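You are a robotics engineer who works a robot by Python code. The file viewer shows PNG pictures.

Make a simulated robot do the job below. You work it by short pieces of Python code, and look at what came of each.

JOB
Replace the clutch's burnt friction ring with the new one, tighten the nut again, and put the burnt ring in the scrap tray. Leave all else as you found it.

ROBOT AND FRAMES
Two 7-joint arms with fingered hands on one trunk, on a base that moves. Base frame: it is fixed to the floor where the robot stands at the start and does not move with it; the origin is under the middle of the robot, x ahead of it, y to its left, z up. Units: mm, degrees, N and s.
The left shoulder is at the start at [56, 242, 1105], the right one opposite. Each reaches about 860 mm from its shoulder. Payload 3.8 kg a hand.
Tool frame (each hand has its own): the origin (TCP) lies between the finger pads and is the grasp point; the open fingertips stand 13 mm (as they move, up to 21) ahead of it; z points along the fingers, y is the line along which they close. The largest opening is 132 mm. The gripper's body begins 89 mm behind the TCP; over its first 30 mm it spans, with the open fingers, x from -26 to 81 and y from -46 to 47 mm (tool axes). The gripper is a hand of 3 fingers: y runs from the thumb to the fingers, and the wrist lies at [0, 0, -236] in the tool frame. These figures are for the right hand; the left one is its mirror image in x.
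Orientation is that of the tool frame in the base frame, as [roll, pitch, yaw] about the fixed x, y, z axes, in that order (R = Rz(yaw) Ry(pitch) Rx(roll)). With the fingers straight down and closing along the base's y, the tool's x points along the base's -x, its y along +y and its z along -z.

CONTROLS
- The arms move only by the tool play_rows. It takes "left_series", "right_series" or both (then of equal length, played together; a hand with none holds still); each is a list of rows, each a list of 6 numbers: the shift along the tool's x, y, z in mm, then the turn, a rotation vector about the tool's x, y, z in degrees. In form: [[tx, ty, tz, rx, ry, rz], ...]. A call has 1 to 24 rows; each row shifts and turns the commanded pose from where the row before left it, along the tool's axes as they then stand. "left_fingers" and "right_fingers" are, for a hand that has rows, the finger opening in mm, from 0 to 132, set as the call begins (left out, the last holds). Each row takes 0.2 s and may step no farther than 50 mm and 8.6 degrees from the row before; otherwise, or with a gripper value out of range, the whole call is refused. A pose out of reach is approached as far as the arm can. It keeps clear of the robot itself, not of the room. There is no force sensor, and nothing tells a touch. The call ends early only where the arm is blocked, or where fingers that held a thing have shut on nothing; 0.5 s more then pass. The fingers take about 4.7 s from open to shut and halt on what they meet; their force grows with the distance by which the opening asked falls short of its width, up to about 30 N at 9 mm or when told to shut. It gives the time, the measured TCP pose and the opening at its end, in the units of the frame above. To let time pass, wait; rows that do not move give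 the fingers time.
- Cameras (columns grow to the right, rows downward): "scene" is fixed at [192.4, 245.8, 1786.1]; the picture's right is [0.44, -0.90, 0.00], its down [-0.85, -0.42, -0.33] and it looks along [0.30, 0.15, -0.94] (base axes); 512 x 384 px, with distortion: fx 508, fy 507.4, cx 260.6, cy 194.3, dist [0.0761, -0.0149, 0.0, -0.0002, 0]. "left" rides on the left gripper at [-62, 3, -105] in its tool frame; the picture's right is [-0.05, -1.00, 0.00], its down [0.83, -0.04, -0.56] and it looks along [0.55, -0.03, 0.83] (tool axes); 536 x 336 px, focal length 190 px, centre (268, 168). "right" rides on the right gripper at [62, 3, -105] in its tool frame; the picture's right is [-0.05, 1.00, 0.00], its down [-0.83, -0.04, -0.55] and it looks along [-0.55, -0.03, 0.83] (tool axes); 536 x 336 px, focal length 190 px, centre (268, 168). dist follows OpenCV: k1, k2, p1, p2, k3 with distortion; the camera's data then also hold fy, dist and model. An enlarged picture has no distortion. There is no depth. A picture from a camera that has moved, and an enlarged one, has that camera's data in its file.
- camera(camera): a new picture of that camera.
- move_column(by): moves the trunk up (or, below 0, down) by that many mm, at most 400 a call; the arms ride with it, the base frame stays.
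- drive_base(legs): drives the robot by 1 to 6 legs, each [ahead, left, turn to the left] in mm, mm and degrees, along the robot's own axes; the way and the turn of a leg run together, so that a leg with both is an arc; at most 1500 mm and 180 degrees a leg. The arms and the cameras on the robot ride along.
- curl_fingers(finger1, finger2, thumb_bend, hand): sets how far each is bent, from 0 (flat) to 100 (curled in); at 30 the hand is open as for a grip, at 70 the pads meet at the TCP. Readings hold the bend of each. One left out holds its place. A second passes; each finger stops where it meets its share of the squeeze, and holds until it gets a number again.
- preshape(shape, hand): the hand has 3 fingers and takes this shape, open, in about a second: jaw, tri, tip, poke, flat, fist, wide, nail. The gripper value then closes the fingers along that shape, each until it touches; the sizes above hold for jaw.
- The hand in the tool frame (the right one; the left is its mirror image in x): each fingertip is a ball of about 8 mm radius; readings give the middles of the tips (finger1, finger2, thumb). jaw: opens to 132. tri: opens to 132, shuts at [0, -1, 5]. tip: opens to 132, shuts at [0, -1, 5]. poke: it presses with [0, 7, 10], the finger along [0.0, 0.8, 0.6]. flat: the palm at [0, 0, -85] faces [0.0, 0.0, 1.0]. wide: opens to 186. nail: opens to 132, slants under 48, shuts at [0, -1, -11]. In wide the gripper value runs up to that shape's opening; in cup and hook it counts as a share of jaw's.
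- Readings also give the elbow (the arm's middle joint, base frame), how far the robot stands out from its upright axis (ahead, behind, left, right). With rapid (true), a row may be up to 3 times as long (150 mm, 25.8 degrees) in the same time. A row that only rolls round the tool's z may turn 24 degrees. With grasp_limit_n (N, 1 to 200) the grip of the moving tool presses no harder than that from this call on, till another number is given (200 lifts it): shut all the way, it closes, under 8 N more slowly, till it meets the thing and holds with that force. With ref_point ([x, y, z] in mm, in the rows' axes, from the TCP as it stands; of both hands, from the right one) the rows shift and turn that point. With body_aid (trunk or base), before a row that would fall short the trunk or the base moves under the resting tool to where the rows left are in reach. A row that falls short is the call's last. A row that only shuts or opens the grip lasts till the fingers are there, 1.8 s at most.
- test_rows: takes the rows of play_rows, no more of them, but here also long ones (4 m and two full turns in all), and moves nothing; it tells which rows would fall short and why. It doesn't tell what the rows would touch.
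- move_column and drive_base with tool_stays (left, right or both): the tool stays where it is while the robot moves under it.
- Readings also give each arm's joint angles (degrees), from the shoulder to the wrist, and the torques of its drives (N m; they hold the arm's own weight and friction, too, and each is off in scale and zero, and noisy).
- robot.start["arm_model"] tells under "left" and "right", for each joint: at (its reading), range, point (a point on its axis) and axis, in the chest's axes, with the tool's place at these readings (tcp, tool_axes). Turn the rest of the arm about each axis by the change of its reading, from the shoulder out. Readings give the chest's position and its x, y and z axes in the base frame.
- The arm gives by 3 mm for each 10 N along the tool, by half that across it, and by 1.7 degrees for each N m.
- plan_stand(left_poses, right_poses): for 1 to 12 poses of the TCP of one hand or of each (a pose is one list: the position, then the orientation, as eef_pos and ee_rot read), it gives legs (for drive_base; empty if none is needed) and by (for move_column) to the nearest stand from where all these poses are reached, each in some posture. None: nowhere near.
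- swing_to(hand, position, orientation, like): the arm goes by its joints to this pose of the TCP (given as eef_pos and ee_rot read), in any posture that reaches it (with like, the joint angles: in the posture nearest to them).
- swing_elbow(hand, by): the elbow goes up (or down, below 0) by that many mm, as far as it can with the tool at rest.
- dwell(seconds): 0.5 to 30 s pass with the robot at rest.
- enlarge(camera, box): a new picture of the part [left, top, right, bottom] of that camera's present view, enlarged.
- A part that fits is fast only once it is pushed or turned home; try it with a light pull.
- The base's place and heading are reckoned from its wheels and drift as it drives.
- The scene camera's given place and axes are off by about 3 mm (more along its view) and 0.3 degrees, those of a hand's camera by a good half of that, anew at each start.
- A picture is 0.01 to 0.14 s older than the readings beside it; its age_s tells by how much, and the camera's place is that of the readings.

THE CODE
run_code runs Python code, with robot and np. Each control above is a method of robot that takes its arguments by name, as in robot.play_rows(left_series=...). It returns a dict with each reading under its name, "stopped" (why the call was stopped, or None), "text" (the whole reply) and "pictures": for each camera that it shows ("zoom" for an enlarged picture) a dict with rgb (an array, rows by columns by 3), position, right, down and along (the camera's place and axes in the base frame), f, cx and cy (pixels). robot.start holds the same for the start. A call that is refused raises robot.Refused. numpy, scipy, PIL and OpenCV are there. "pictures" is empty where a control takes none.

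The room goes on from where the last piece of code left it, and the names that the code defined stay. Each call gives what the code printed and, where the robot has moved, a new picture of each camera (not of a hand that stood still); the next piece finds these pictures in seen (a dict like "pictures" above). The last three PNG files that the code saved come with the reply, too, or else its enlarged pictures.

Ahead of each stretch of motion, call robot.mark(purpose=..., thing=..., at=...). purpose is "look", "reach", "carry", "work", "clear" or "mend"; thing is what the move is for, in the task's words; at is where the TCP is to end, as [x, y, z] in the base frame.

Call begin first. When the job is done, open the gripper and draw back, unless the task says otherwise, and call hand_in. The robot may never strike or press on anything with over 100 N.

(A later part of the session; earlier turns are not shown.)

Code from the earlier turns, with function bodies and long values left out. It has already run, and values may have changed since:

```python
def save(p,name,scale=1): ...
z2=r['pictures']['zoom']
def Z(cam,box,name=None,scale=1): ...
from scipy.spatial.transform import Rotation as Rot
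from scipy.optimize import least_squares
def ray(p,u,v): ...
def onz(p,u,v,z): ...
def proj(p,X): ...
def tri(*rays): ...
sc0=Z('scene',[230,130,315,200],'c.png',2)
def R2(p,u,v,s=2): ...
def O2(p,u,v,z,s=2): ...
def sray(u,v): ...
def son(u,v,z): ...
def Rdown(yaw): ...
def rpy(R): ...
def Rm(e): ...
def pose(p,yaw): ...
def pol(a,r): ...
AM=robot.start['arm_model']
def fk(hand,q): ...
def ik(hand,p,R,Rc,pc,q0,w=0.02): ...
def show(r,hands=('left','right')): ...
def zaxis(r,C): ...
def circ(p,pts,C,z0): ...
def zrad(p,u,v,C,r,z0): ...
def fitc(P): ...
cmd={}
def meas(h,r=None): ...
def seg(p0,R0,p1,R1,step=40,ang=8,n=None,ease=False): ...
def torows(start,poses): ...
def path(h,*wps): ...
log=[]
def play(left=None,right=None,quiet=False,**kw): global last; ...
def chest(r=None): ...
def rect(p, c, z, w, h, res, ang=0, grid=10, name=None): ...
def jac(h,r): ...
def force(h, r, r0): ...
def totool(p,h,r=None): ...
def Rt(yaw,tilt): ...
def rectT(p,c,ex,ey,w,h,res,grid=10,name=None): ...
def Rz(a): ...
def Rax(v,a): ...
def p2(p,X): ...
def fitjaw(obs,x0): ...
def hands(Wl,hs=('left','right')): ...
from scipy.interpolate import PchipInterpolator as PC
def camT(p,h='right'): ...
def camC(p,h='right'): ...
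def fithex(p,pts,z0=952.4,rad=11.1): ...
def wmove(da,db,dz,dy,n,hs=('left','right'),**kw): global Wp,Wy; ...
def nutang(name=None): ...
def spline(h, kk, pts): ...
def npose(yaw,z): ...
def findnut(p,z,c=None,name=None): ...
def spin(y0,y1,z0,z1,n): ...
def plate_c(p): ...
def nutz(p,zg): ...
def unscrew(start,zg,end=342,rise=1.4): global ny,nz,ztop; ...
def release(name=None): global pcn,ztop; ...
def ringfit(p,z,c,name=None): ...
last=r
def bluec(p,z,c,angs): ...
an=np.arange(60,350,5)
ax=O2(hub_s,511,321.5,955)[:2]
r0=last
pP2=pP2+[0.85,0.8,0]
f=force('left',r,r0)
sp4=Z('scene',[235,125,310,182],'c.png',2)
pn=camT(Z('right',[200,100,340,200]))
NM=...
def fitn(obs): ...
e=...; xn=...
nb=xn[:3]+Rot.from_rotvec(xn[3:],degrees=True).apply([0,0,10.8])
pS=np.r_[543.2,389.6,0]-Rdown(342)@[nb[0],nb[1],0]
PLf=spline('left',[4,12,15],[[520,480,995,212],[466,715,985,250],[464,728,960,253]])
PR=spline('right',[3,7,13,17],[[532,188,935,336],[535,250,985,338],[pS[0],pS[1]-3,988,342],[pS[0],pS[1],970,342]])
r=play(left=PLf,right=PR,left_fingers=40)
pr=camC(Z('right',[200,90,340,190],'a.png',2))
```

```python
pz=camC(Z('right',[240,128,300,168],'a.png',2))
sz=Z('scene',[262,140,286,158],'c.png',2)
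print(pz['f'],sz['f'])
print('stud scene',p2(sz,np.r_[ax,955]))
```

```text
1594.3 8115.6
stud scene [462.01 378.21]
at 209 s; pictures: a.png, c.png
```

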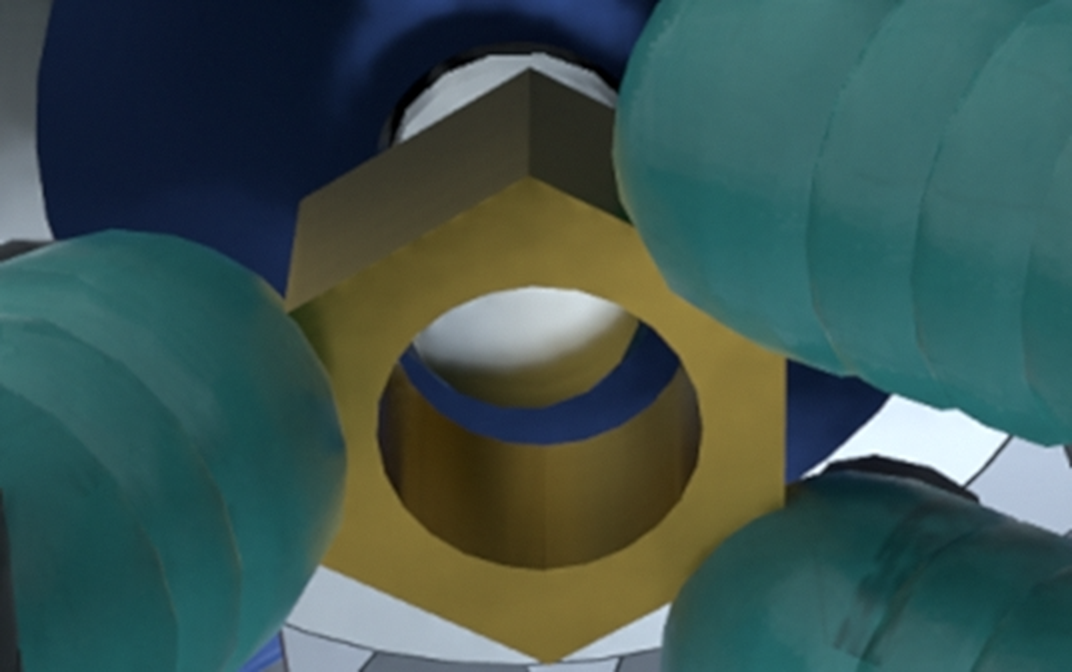

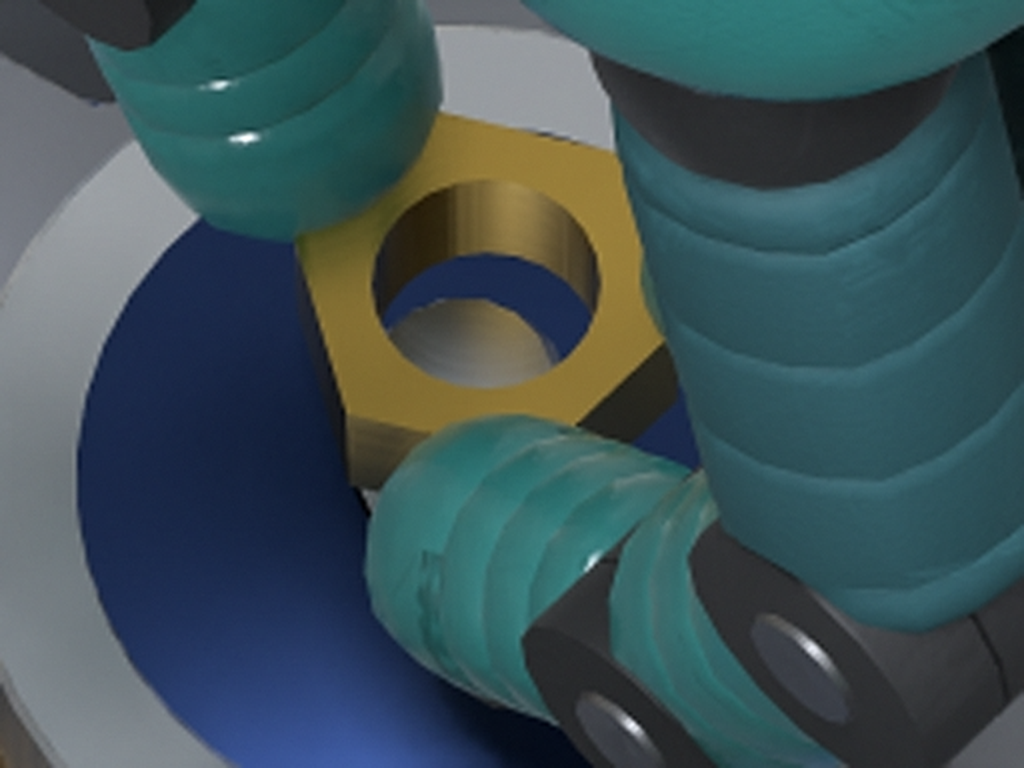

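```python
def cfix(p,pts,z,rad,c0):
    P=np.array([O2(p,u,v,z)[:2] for u,v in pts]);s=least_squares(lambda c:np.linalg.norm(P-c,axis=1)-rad,c0);return np.r_[s.x,z],np.abs(s.fun).max()
sA=O2(pr,134,116,874);sB=O2(pr,908,170,874);print('screw dist',np.linalg.norm(sA-sB))
S_r,e=cfix(pz,[(415,346),(450,387),(520,408),(597,385),(630,347),(639,322)],954,5.08,[543,389]);print('stud',S_r,e)
dS=np.r_[ax,955]-S_r
def tri2(Xr,Xs):
    o1=pz['position'];o2=sz['position']-dS;Xs=Xs-dS
    return tri((o1,(Xr-o1)/np.linalg.norm(Xr-o1)),(o2,(Xs-o2)/np.linalg.norm(Xs-o2)))
t_r=fitc([O2(pz,u,v,967) for u,v in [(377,430),(703,428),(540,286),(541,570)]]);t_s=fitc([O2(sz,u,v,968) for u,v in [(373,283),(599,283),(486,180),(486,387)]]);print(t_r,t_s)
Tn=tri2(np.r_[t_r[0],967],np.r_[t_s[0],968]);print('top',Tn,Tn[0]-S_r)
b_r,e1=cfix(pz,[(401,361),(450,420),(540,445),(625,422),(682,363)],956.5,6.15,[543,389]);b_s,e2=cfix(sz,[(385,318),(430,268),(490,253),(550,270),(593,315)],957.5,6.15,ax)
Bn=tri2(b_r,b_s);print('bottom',Bn,Bn[0]-S_r,e1,e2)
```

```text
screw dist 122.48758703895486
stud [543.78 389.77 954.  ] 0.057952340081700804
(array([544.53, 388.84]), np.float64(6.298702288214359), np.float64(0.012814824947259499)) (array([540.45, 393.32]), np.float64(6.256953130130306), np.float64(0.012932854553327305))
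top (array([544.31, 388.88, 966.57]), [np.float64(0.03905963794562517), np.float64(0.039059637945728004)]) [ 0.53 -0.89 12.57]
bottom (array([544.48, 388.57, 957.39]), [np.float64(0.11229589180208517), np.float64(0.11229589180198903)]) [ 0.7  -1.2   3.39] 0.12710356772515663 0.08965066665957178
at 209 s; pictures: none, as the robot has not moved
```

```python
pS=cmd['right'][0]+[-0.6,1.05,0];r0=last
r=play(right=path('right',(pS+[0,0,-1],342,dict(n=1)),(pS+[0,0,-3],342,dict(n=1))));print(force('right',r,r0))
pz=camC(Z('right',[240,128,300,168],'a.png',2))
sz=Z('scene',[262,140,286,158],'c.png',2)
```

```text
t 210.1 stopped None
right [540.1, 390.5, 966.3] [179.8, -0.2, -18.4] w 11.4 jaw bend [67.0, 66.0, 66.0]
  tips [[10.9, 12.8, 5.0], [-12.2, 14.1, 4.8], [0.2, -14.4, 4.1]]
  q [109.9, 47.5, -64.5, 110.4, 98.7, -97.8, -150.5] tau [14.64, 3.53, 6.53, -0.38, -0.06, 0.19, 0.16] elb [569.9, 95.6, 1160.3]
base [121.0, 337.2, 13.1] chest [150.3, 344.1, 1114.5]
right cmd [543.05 391.58 967.  ] err [-2.95 -1.08 -0.7 ] [-0.25 -0.13 -0.4 ]
[0.01 0.06 0.43]
at 210 s; pictures: scene, right, a.png, c.png
```

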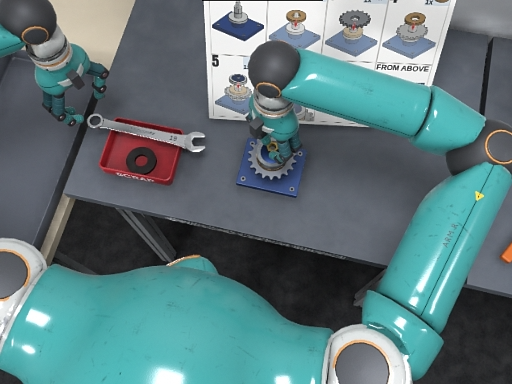

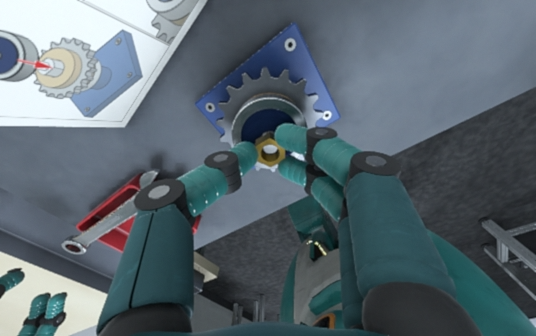

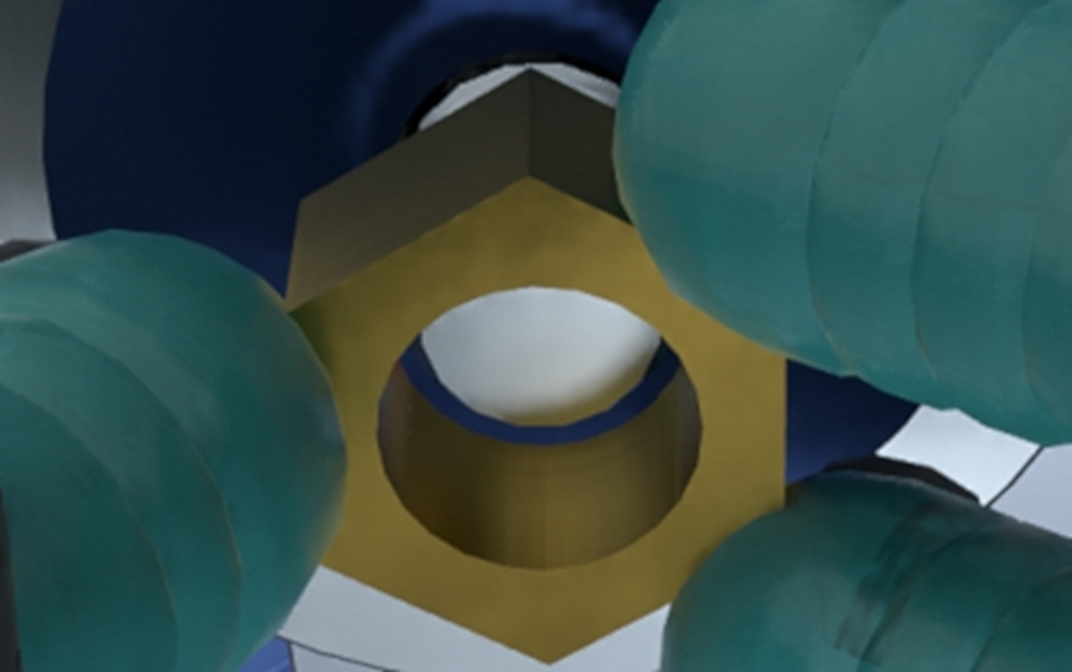

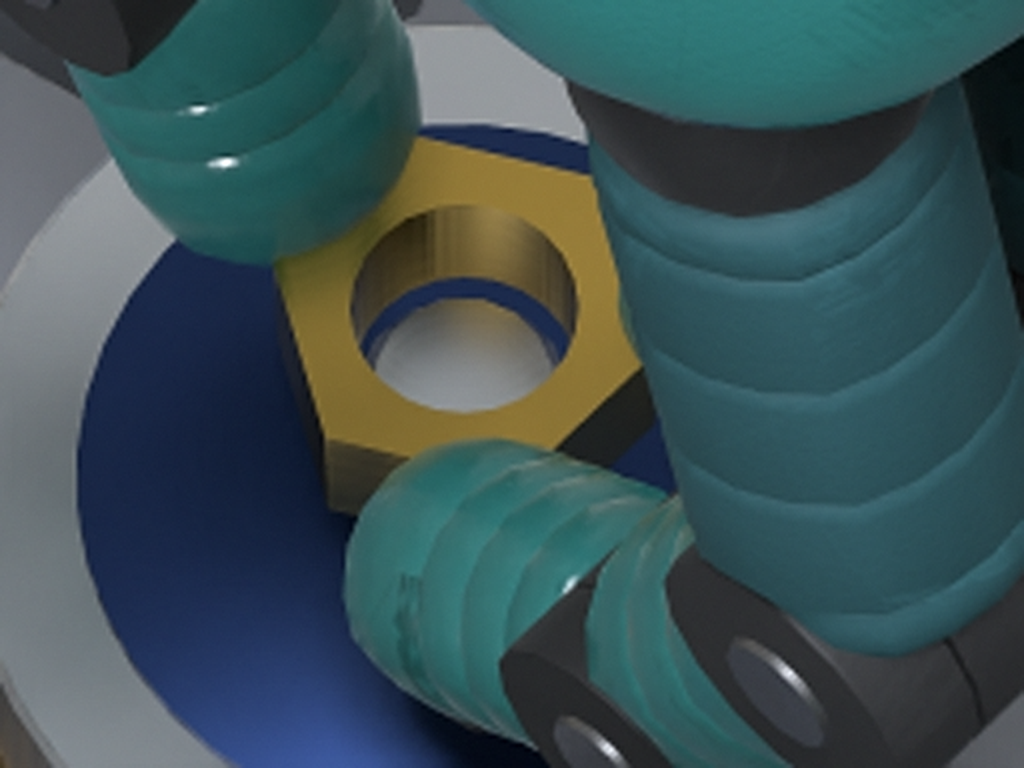

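```python
pS=cmd['right'][0]+[0.05,0.1,0]
r=play(right=path('right',(np.r_[pS[:2],958.6],342,dict(n=4))));print(force('right',r,r0))
pz=camC(Z('right',[240,128,300,168],'a.png',2))
sz=Z('scene',[262,140,286,158],'c.png',2)
```

```text
t 211.2 stopped None
right [540.2, 389.3, 960.5] [179.9, -0.2, -18.4] w 11.8 jaw bend [67.0, 67.0, 66.0]
  tips [[10.9, 12.8, 5.0], [-12.2, 14.1, 4.8], [0.2, -14.4, 4.1]]
  q [109.2, 47.4, -64.8, 110.8, 97.8, -97.3, -150.4] tau [13.08, 2.52, 4.95, -1.21, 0.03, 0.12, 0.23] elb [571.2, 97.3, 1156.5]
base [121.0, 337.2, 13.1] chest [150.0, 344.1, 1114.6]
right cmd [543.1  391.68 958.6 ] err [-2.9  -2.38  1.9 ] [-0.16 -0.16 -0.4 ]
[-0.   -0.12 -4.13]
at 211 s; pictures: scene, right, a.png, c.png
```

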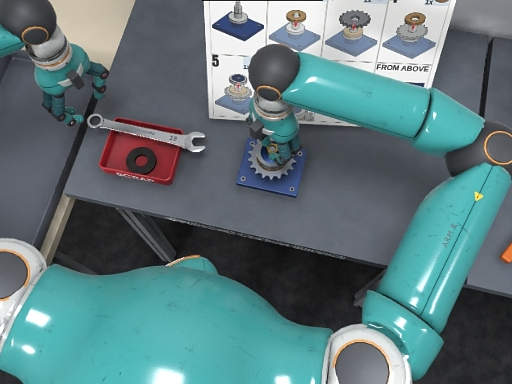

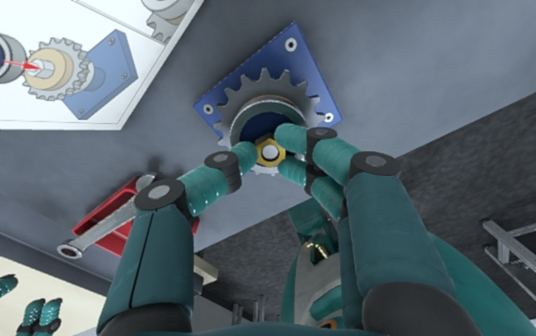

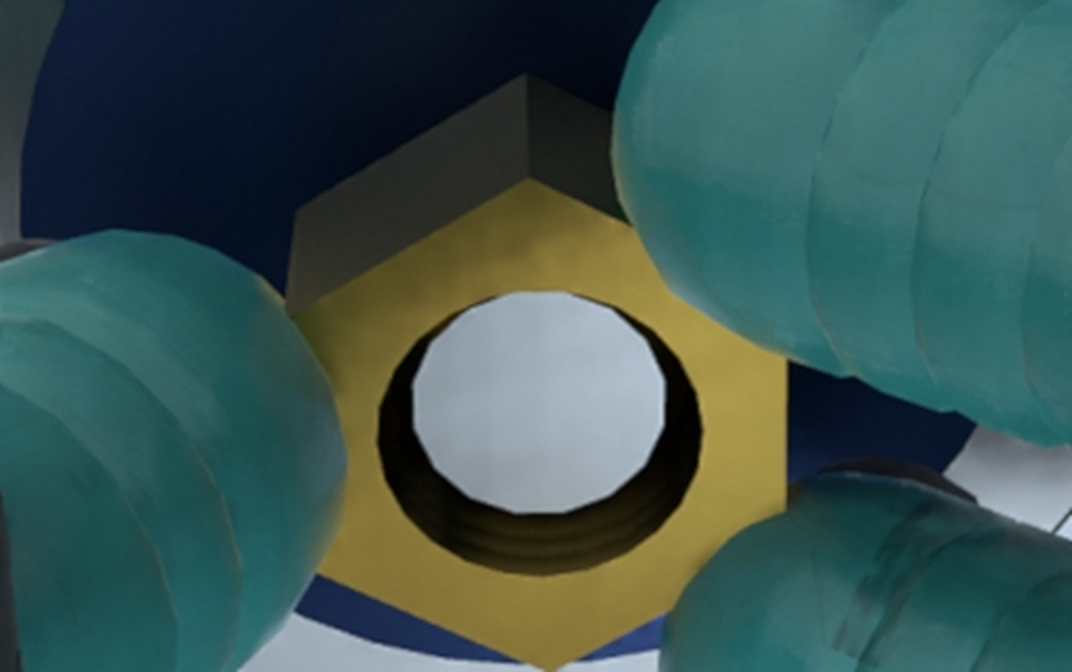

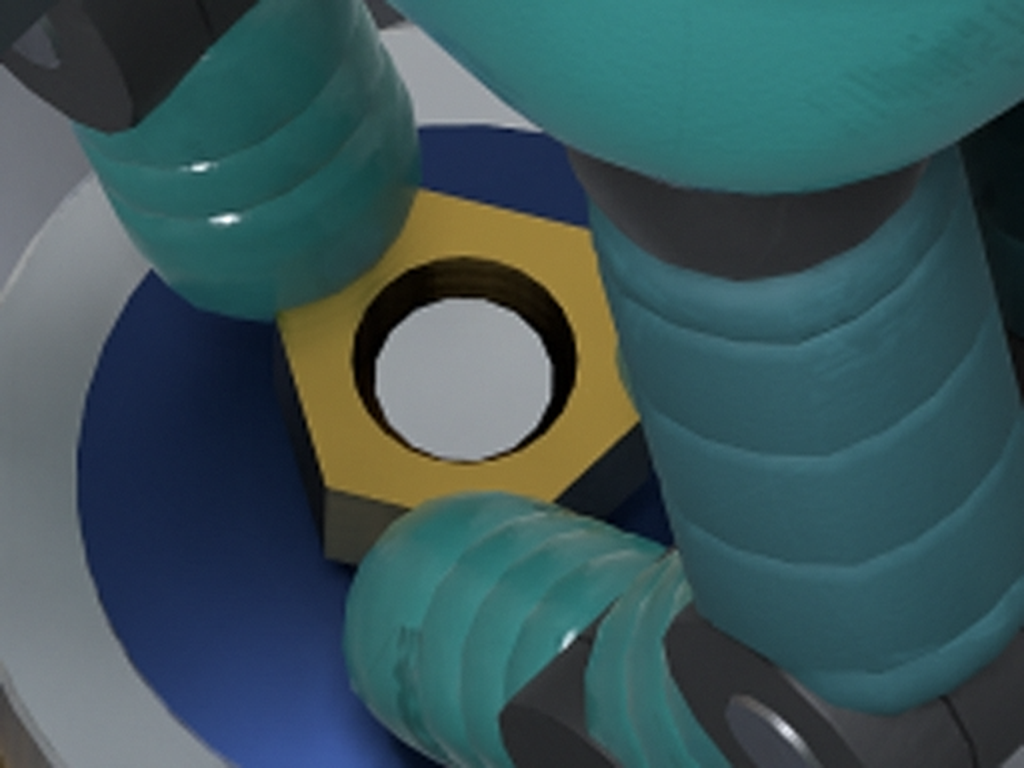

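```python
AP=PC([20,42,120,195,298,342,360],[[542.3,390.0],[541.9,390.1],[540.4,390.3],[540.1,389.2],[542.7,388.9],[543.7,389.8],[543.7,390.0]])
def npose(yaw,z):
    R=Rdown(yaw);return (np.r_[AP(yaw),z]-R@[1.2,1.55,0],R)
print(npose(342,958.6)[0],cmd['right'][0])
robot.mark(purpose='work',thing='nut',at=[541.6,389,957])
r=play(right=spin(342,37,958.6,957.0,15),rapid=True);print(force('right',r,r0))
pz=camC(Z('right',[240,128,300,168],'a.png',2))
sz=Z('scene',[262,140,286,158],'c.png',2)
```

```text
[543.04 391.64 958.6 ] [543.1  391.68 958.6 ]
t 214.8 stopped None
right [537.8, 391.2, 958.5] [-179.8, 0.1, 36.6] w 12.3 jaw bend [67.0, 67.0, 66.0]
  tips [[10.9, 12.8, 5.0], [-12.2, 14.1, 4.8], [-0.1, -14.5, 3.3]]
  q [123.5, 51.3, -83.3, 111.5, 106.0, -82.6, 151.9] tau [12.52, 2.23, 4.78, -0.93, 0.51, -0.66, 0.18] elb [552.2, 95.5, 1223.1]
base [121.0, 337.2, 13.1] chest [150.3, 344.4, 1114.4]
right cmd [540.1 390.6 957. ] err [-2.3  0.6  1.5] [ 0.1  0.2 -0.4]
[-1.42 -3.44 -2.83]
at 215 s; pictures: scene, right, a.png, c.png
```

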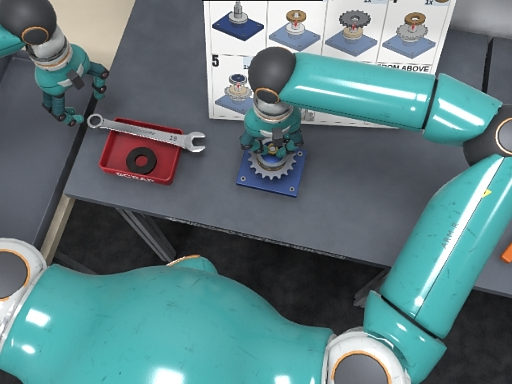

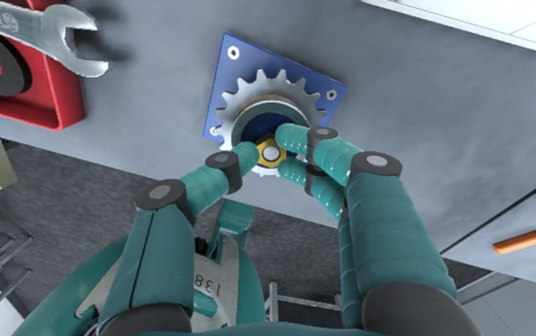

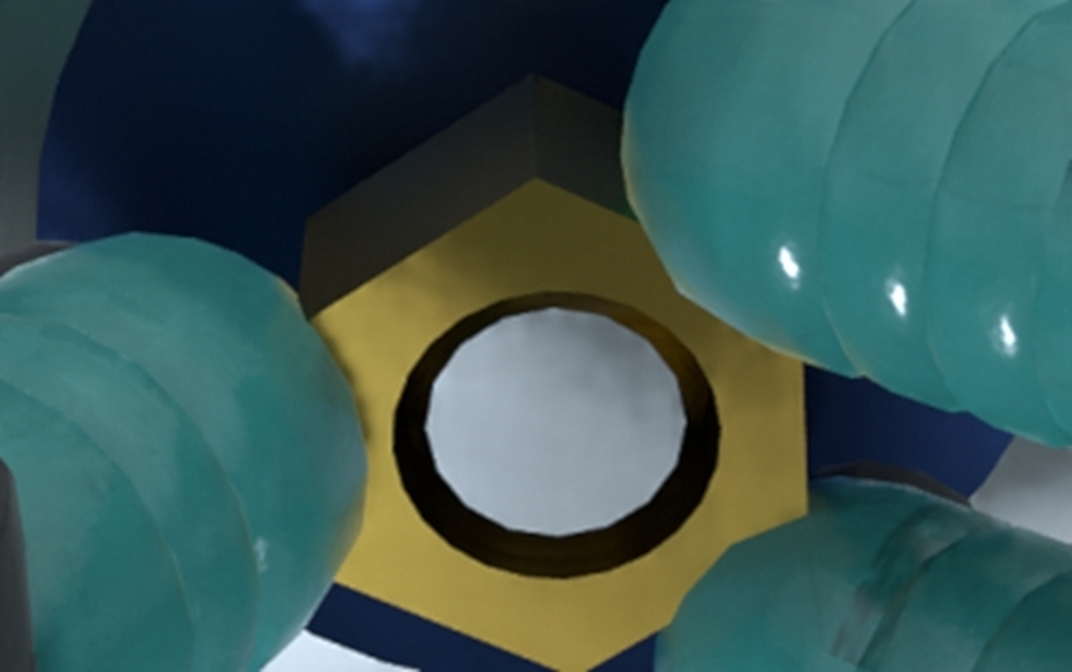

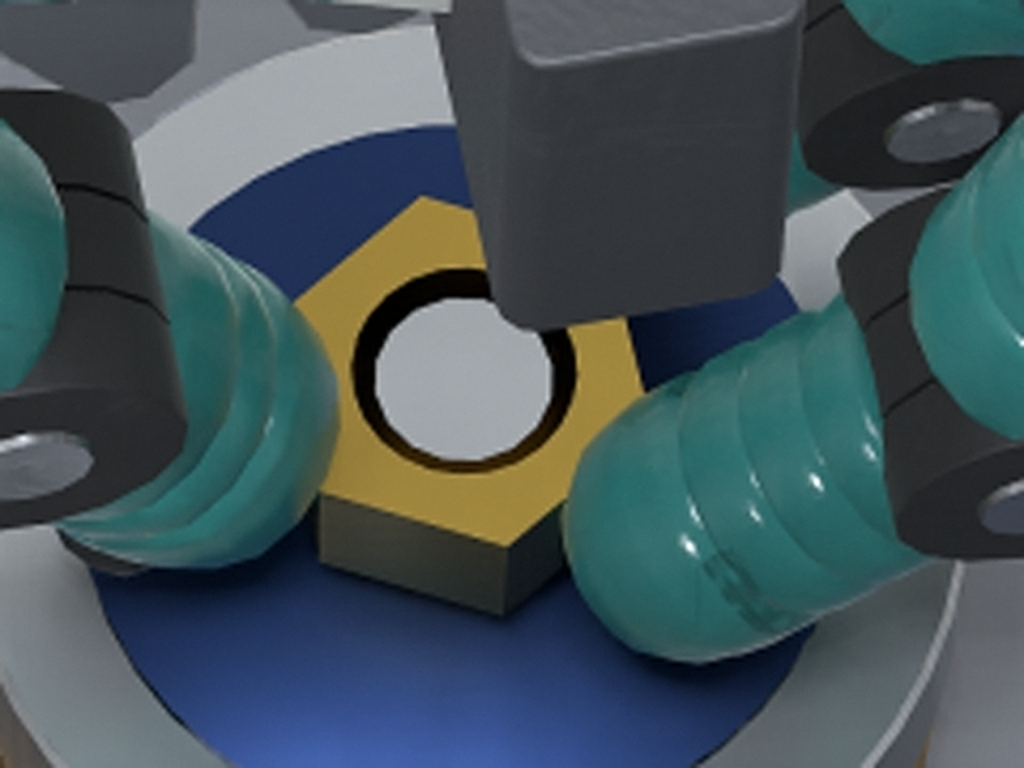

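```python
def scene_nut(p=None,z=953,name=None):
    p=p or Z('scene',[235,125,310,182],name,2);d=findnut(p,z,ax);X=np.r_[d['c'],z];o=p['position']
    h=zaxis((o,(X-o)/np.linalg.norm(X-o)),ax);return round(h[0][2],2),round(h[1][0],2),d
print('start',scene_nut(sc0),scene_nut(z2))
ny,nz=37,957.0
def screw(zg,sweep=305,lim=8,drop=1.45):
    global ny,nz,r0
    robot.mark(purpose='reach',thing='nut',at=[541.6,389,float(zg)])
    play(right=[cmd['right']],right_fingers=27,quiet=True)
    d=findnut(camC(Z('right',[200,100,340,200])),zg-0.5);print('hand',d)
    start=d['ang']+60*np.floor((347-d['ang'])/60);end=max(36,start-sweep)
    r0=play(right=spin(ny,start,nz,zg,int(np.ceil(abs(start-ny)/23.5))),rapid=True,quiet=True)
    r=play(right=[cmd['right']],right_fingers=0,grasp_limit_n=lim,quiet=True);w=r['right_width']
    robot.mark(purpose='work',thing='nut',at=[541.6,389,float(zg-drop)])
    r=play(right=spin(start,end,zg,zg-drop,int(np.ceil((start-end)/21))),rapid=True,quiet=True);ny,nz=end,zg-drop
    print(start,end,'w',w,r['right_width'],r['right_joint torques'],r['stopped']);return r
r=screw(955.8);Z('scene',[262,140,286,158],'a.png',2);Z('right',[240,128,300,168],'b.png',2)
if not r['stopped']:
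    r=screw(955.3,drop=1.1);sz=Z('scene',[262,140,286,158],'c.png',2);pz=camC(Z('right',[240,128,300,168],'b.png',2))
```

```text
start (np.float64(952.46), np.float64(0.01), {'c': array([539.89, 394.22]), 'ang': np.float64(13.2), 'af': np.float64(18.95), 'inl': np.float64(0.99)}) (np.float64(952.5), np.float64(0.0), {'c': array([539.9 , 394.24]), 'ang': np.float64(13.2), 'af': np.float64(18.98), 'inl': np.float64(0.98)})
hand {'c': array([542.92, 391.44]), 'ang': np.float64(38.1), 'af': np.float64(19.2), 'inl': np.float64(0.56)}
338.1 36 w 12.2 13.0 [12.59, 2.58, 4.77, -0.4, 0.61, 0.11, 0.33] None
hand {'c': array([542.95, 391.64]), 'ang': np.float64(36.6), 'af': np.float64(19.13), 'inl': np.float64(0.56)}
336.6 36 w 11.4 11.9 [14.37, 2.66, 4.85, -1.26, 0.41, -0.68, 0.25] None
at 233 s; pictures: scene, right, a.png, c.png, b.png
```

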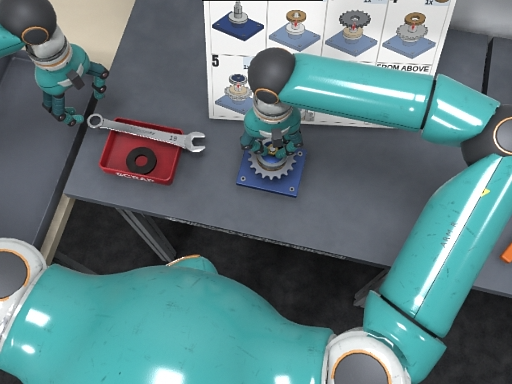

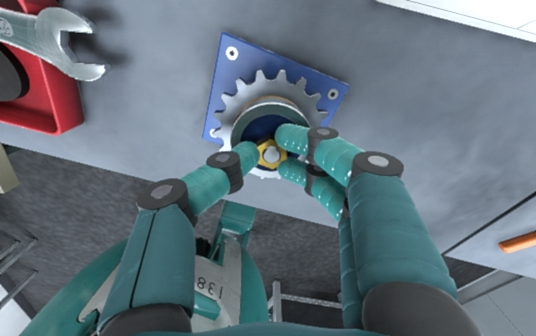

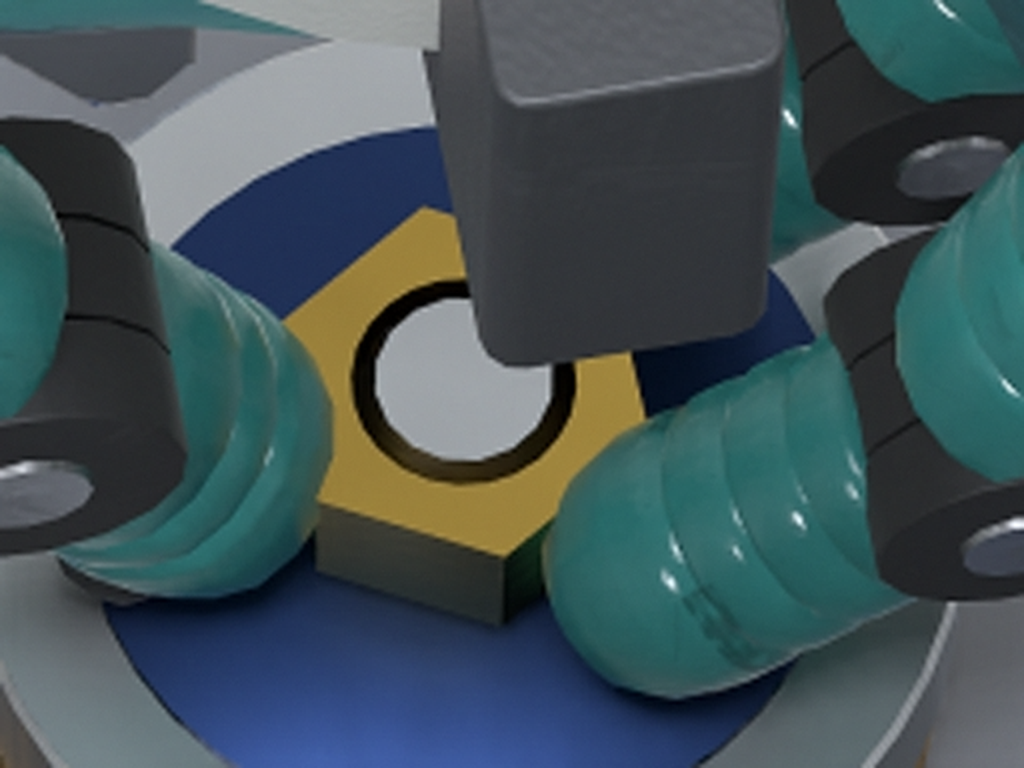

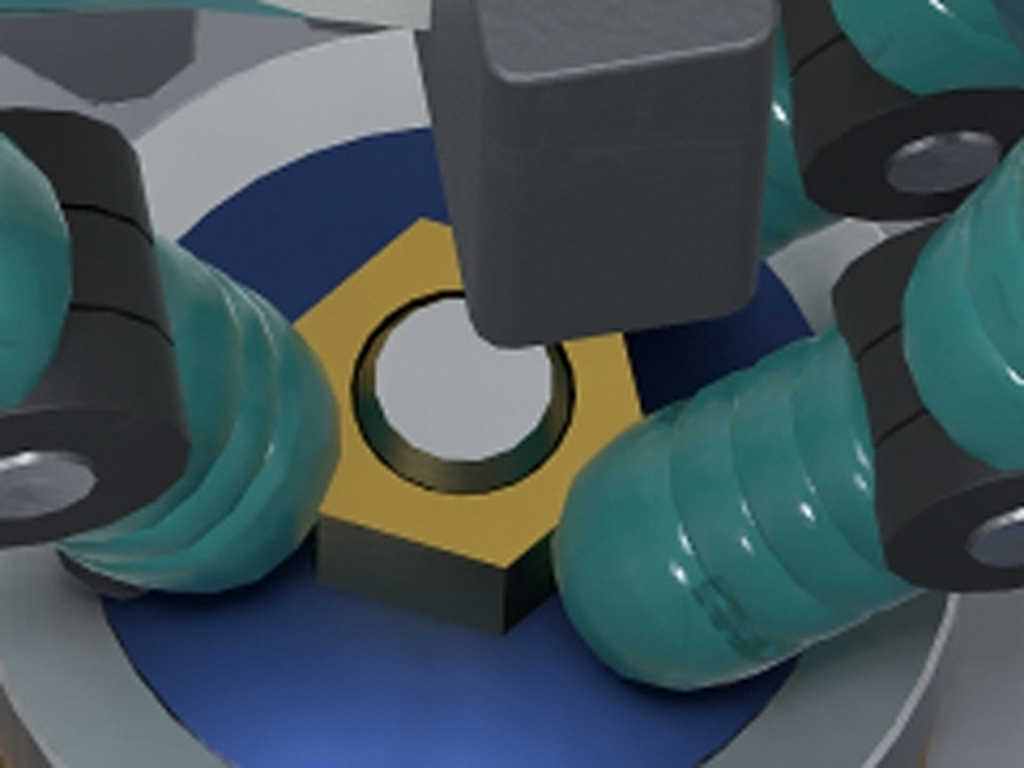

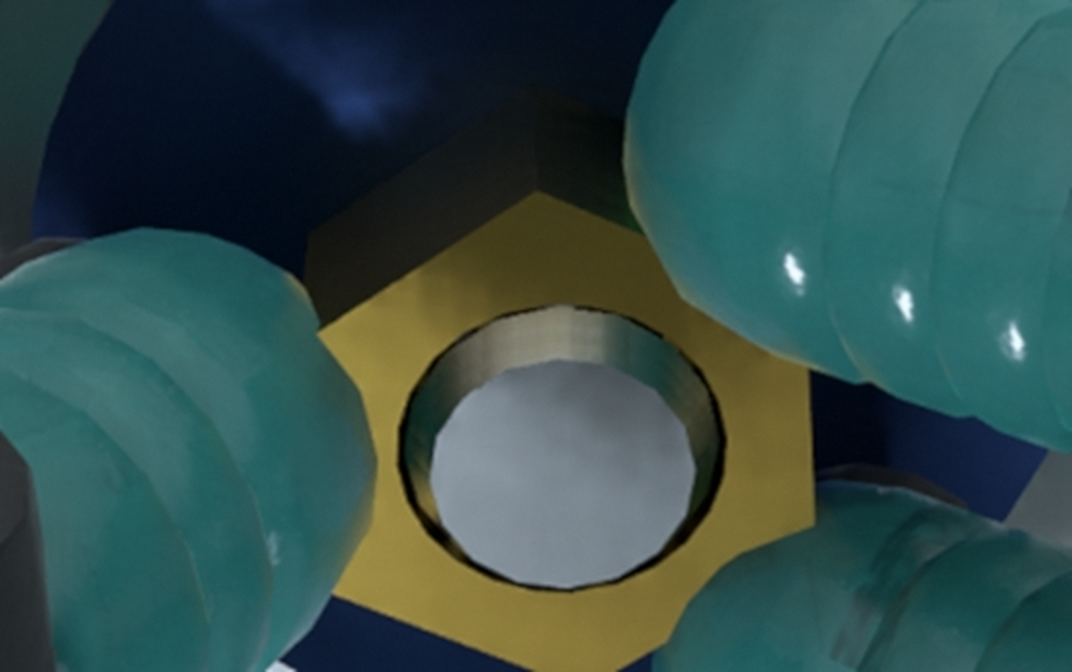

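```python
robot.mark(purpose='reach',thing='nut',at=[541.6,389,954.6])
play(right=[cmd['right']],right_fingers=27,quiet=True)
d=findnut(camC(Z('right',[200,100,340,200])),952.6);print(d)
start=d['ang']+240
r0=play(right=spin(ny,start,nz,954.6,11),rapid=True,quiet=True)
r=play(right=[cmd['right']],right_fingers=0,grasp_limit_n=9,quiet=True);print(r['right_width'],r0['right_joint torques'])
Z('right',[240,128,300,168],'a.png',2)
robot.mark(purpose='work',thing='nut',at=[541.6,389,954.2])
r=play(right=spin(start,start-150,954.6,954.1,9),rapid=True);ny,nz=start-150,954.1
sz=Z('scene',[262,140,286,158],'c.png',2);pz=camC(Z('right',[240,128,300,168],'b.png',2))
```

```text
{'c': array([542.94, 391.29]), 'ang': np.float64(37.9), 'af': np.float64(19.08), 'inl': np.float64(0.56)}
11.4 [15.16, 3.11, 5.86, -0.76, 0.04, 0.16, 0.26]
t 240.9 stopped None
right [537.1, 389.3, 954.0] [179.7, -0.2, 128.0] w 10.5 jaw bend [70.0, 64.0, 67.0]
  tips [[11.2, 8.1, 4.4], [-11.8, 16.8, 6.7], [0.8, -13.5, 4.0]]
  q [117.2, 50.5, -76.4, 112.3, 102.1, -87.2, 62.4] tau [13.11, 5.06, 4.82, -2.26, -0.89, -0.81, 0.39] elb [563.8, 90.1, 1195.3]
base [121.0, 337.3, 13.1] chest [150.5, 344.8, 1116.1]
right cmd [539.86 388.37 954.1 ] err [-2.76  0.93 -0.1 ] [ 0.34 -0.11  0.1 ]
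at 241 s; pictures: scene, right, a.png, c.png, b.png
```

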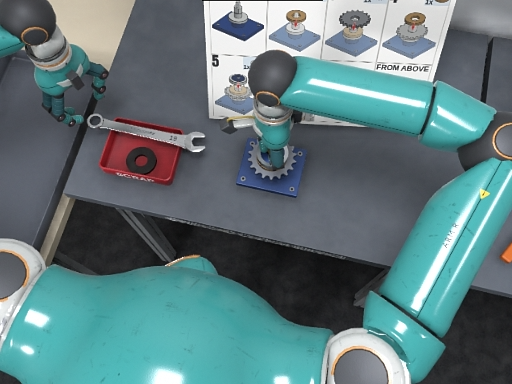

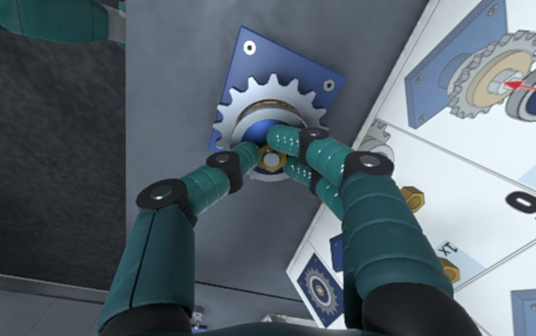

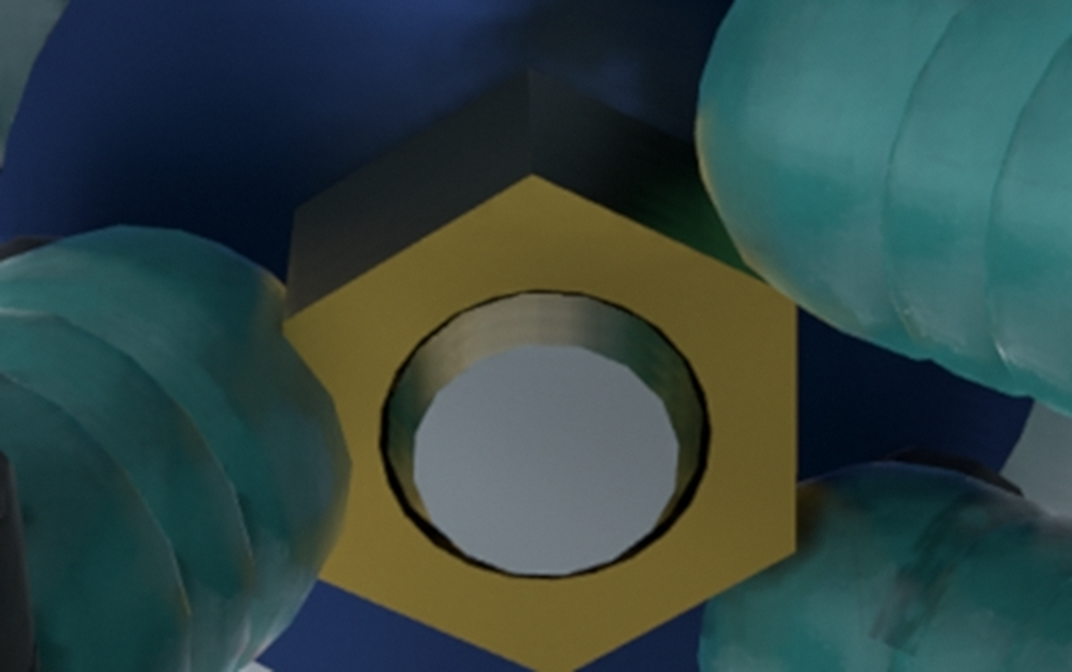

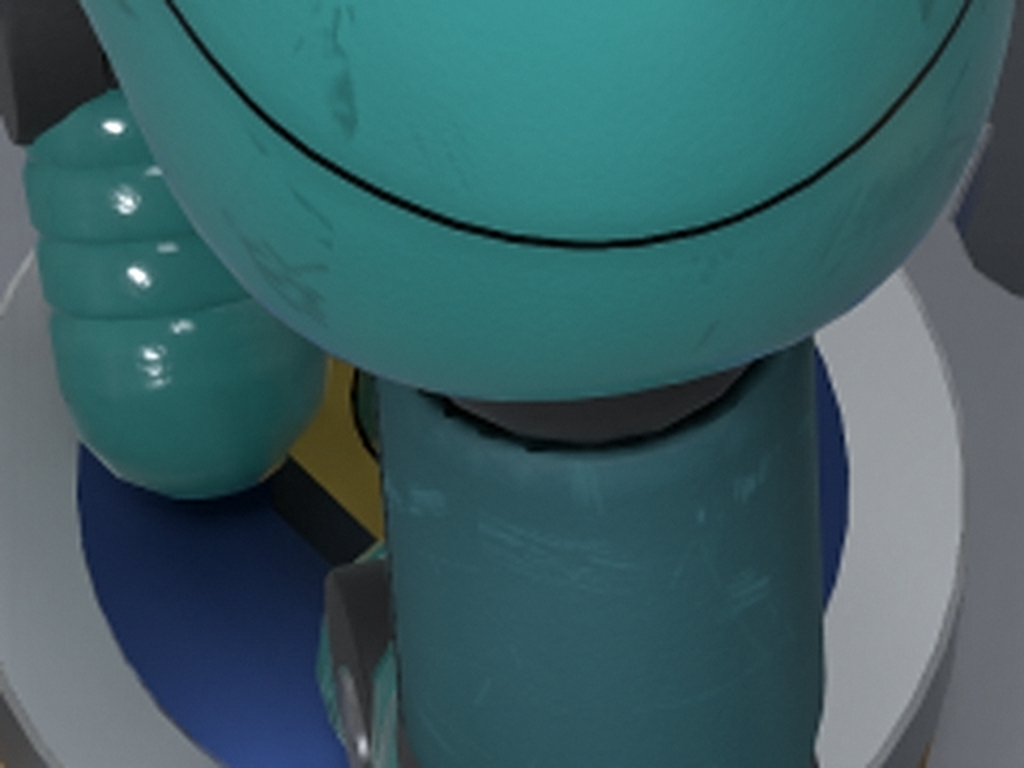

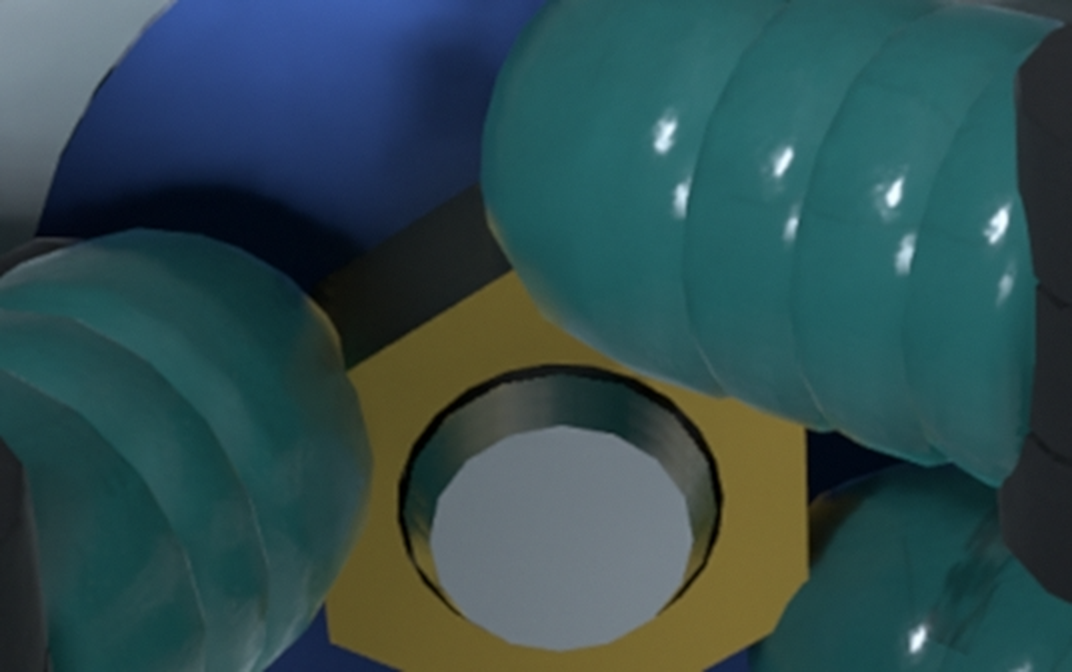

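```python
r=play(right=spin(ny,ny-40,954.1,953.9,5));ny,nz=ny-40,953.9
Z('right',[240,128,300,168],'a.png',2)
robot.mark(purpose='clear',thing='nut',at=[541.6,389,975])
r=play(right=[cmd['right']],right_fingers=30)
pz=camC(Z('right',[200,100,340,200],'b.png',2));print(findnut(pz,951.6))
```

```text
t 242.3 stopped None
right [536.1, 392.5, 954.4] [179.5, -0.5, 88.1] w 10.7 jaw bend [71.0, 63.0, 67.0]
  tips [[12.2, 6.1, 3.5], [-12.2, 18.9, 5.8], [0.8, -13.5, 4.0]]
  q [119.7, 50.7, -79.3, 112.4, 103.1, -84.9, 102.3] tau [12.59, 5.11, 3.15, -1.7, 0.06, -1.94, 0.42] elb [558.4, 90.5, 1209.1]
base [121.0, 337.3, 13.1] chest [150.8, 345.3, 1116.0]
right cmd [539.29 389.11 953.9 ] err [-3.19  3.39  0.5 ] [ 0.48 -0.52  0.2 ]
t 243.8 stopped None
right [536.0, 387.9, 951.5] [179.9, -0.3, 87.9] w 31.0 jaw bend [60.0, 61.0, 61.0]
  tips [[12.0, 25.8, 5.5], [-12.1, 24.1, 6.0], [0.0, -24.1, 3.4]]
  q [119.5, 51.0, -79.5, 112.5, 103.2, -85.1, 102.2] tau [14.55, 1.68, 6.22, -1.85, 0.13, 0.14, 0.17] elb [559.5, 88.4, 1206.3]
base [121.0, 337.2, 13.1] chest [150.9, 344.4, 1116.0]
right cmd [539.29 389.11 953.9 ] err [-3.29 -1.21 -2.4 ] [ 0.3  -0.11 -0.  ]
{'c': array([541.76, 390.79]), 'ang': np.float64(45.0), 'af': np.float64(19.06), 'inl': np.float64(1.0)}
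at 244 s; pictures: scene, right, a.png, b.png
```

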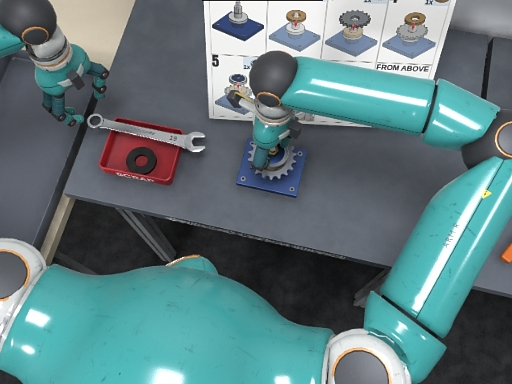

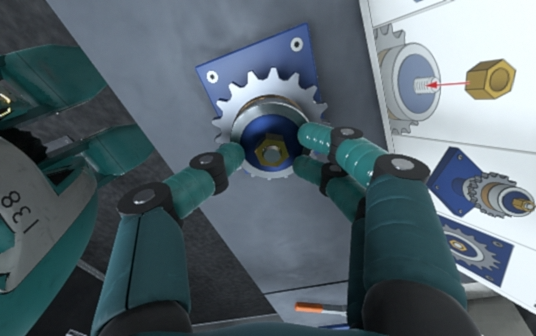

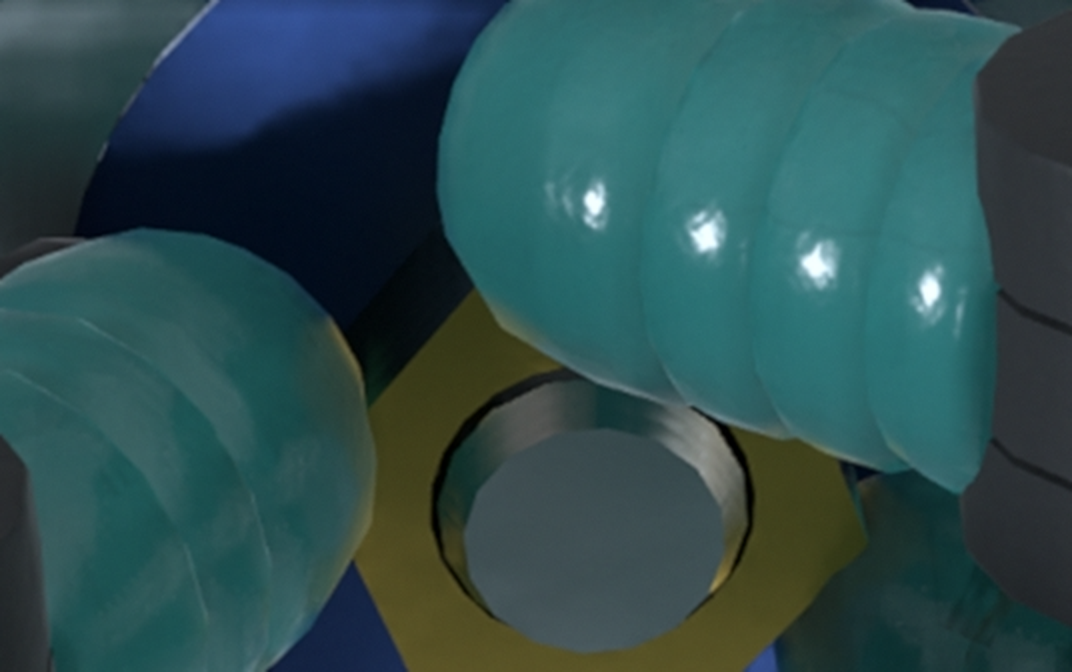

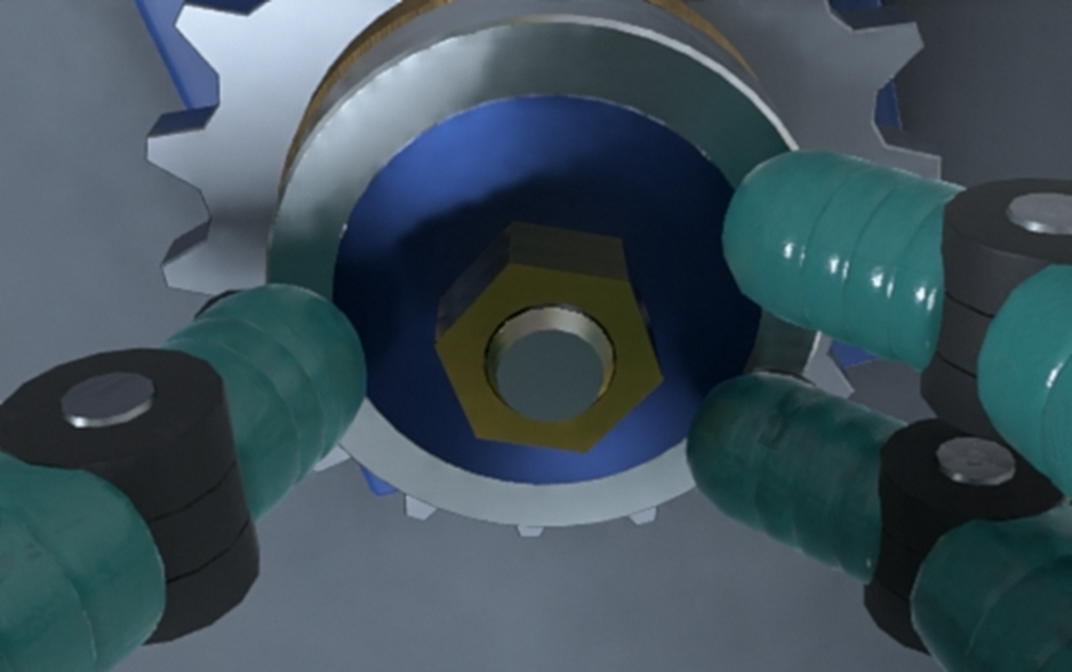

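```python
import inspect
p=Z('right',[200,100,340,200],'a.png');print(findnut(camC(p),952.4))
r=robot.camera(camera='scene');save(r['pictures']['scene'],'b.png',2)
r=robot.camera(camera='left');save(r['pictures']['left'],'c.png',2)
print(AM['left']['range'])
for i,r in enumerate(log[-14:]): print(r['t'],r['right_width'],r['right_joint angles'][6],r['right_joint torques'])
```

```text
{'c': array([541.78, 391.25]), 'ang': np.float64(45.0), 'af': np.float64(18.92), 'inl': np.float64(1.0)}
[[-66.0, 170.0], [-23.0, 147.0], [-147.0, 147.0], [2.0, 144.0], [-164.0, 164.0], [-115.0, 115.0], [-172.0, 172.0]]
215.9 28.1 151.7 [14.78, 3.03, 6.14, -2.14, 0.06, 0.14, 0.13]
219.0 27.9 -146.9 [14.36, 3.44, 6.24, -0.53, -0.09, 0.2, 0.21]
220.5 12.2 -146.7 [14.81, 3.42, 5.67, -1.54, -0.1, 0.05, 0.21]
224.0 13.0 153.4 [12.59, 2.58, 4.77, -0.4, 0.61, 0.11, 0.33]
225.4 28.4 153.1 [14.04, 3.02, 5.77, -2.03, 0.02, 0.1, 0.22]
228.4 27.9 -145.8 [14.27, 2.78, 6.0, -1.92, -0.04, 0.11, 0.16]
229.6 11.4 -145.6 [14.61, 2.88, 5.58, -1.16, -0.2, 0.07, 0.35]
233.2 11.9 153.5 [14.37, 2.66, 4.85, -1.26, 0.41, -0.68, 0.25]
234.7 27.9 153.2 [14.28, 2.99, 5.35, -2.2, -0.1, 0.12, 0.21]
237.4 27.9 -87.2 [15.16, 3.11, 5.86, -0.76, 0.04, 0.16, 0.26]
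238.6 11.4 -86.9 [14.19, 2.64, 6.06, -1.36, -0.28, 0.14, 0.21]
240.9 10.5 62.4 [13.11, 5.06, 4.82, -2.26, -0.89, -0.81, 0.39]
242.3 10.7 102.3 [12.59, 5.11, 3.15, -1.7, 0.06, -1.94, 0.42]
243.8 31.0 102.2 [14.55, 1.68, 6.22, -1.85, 0.13, 0.14, 0.17]
at 244 s; pictures: a.png, b.png, c.png
```

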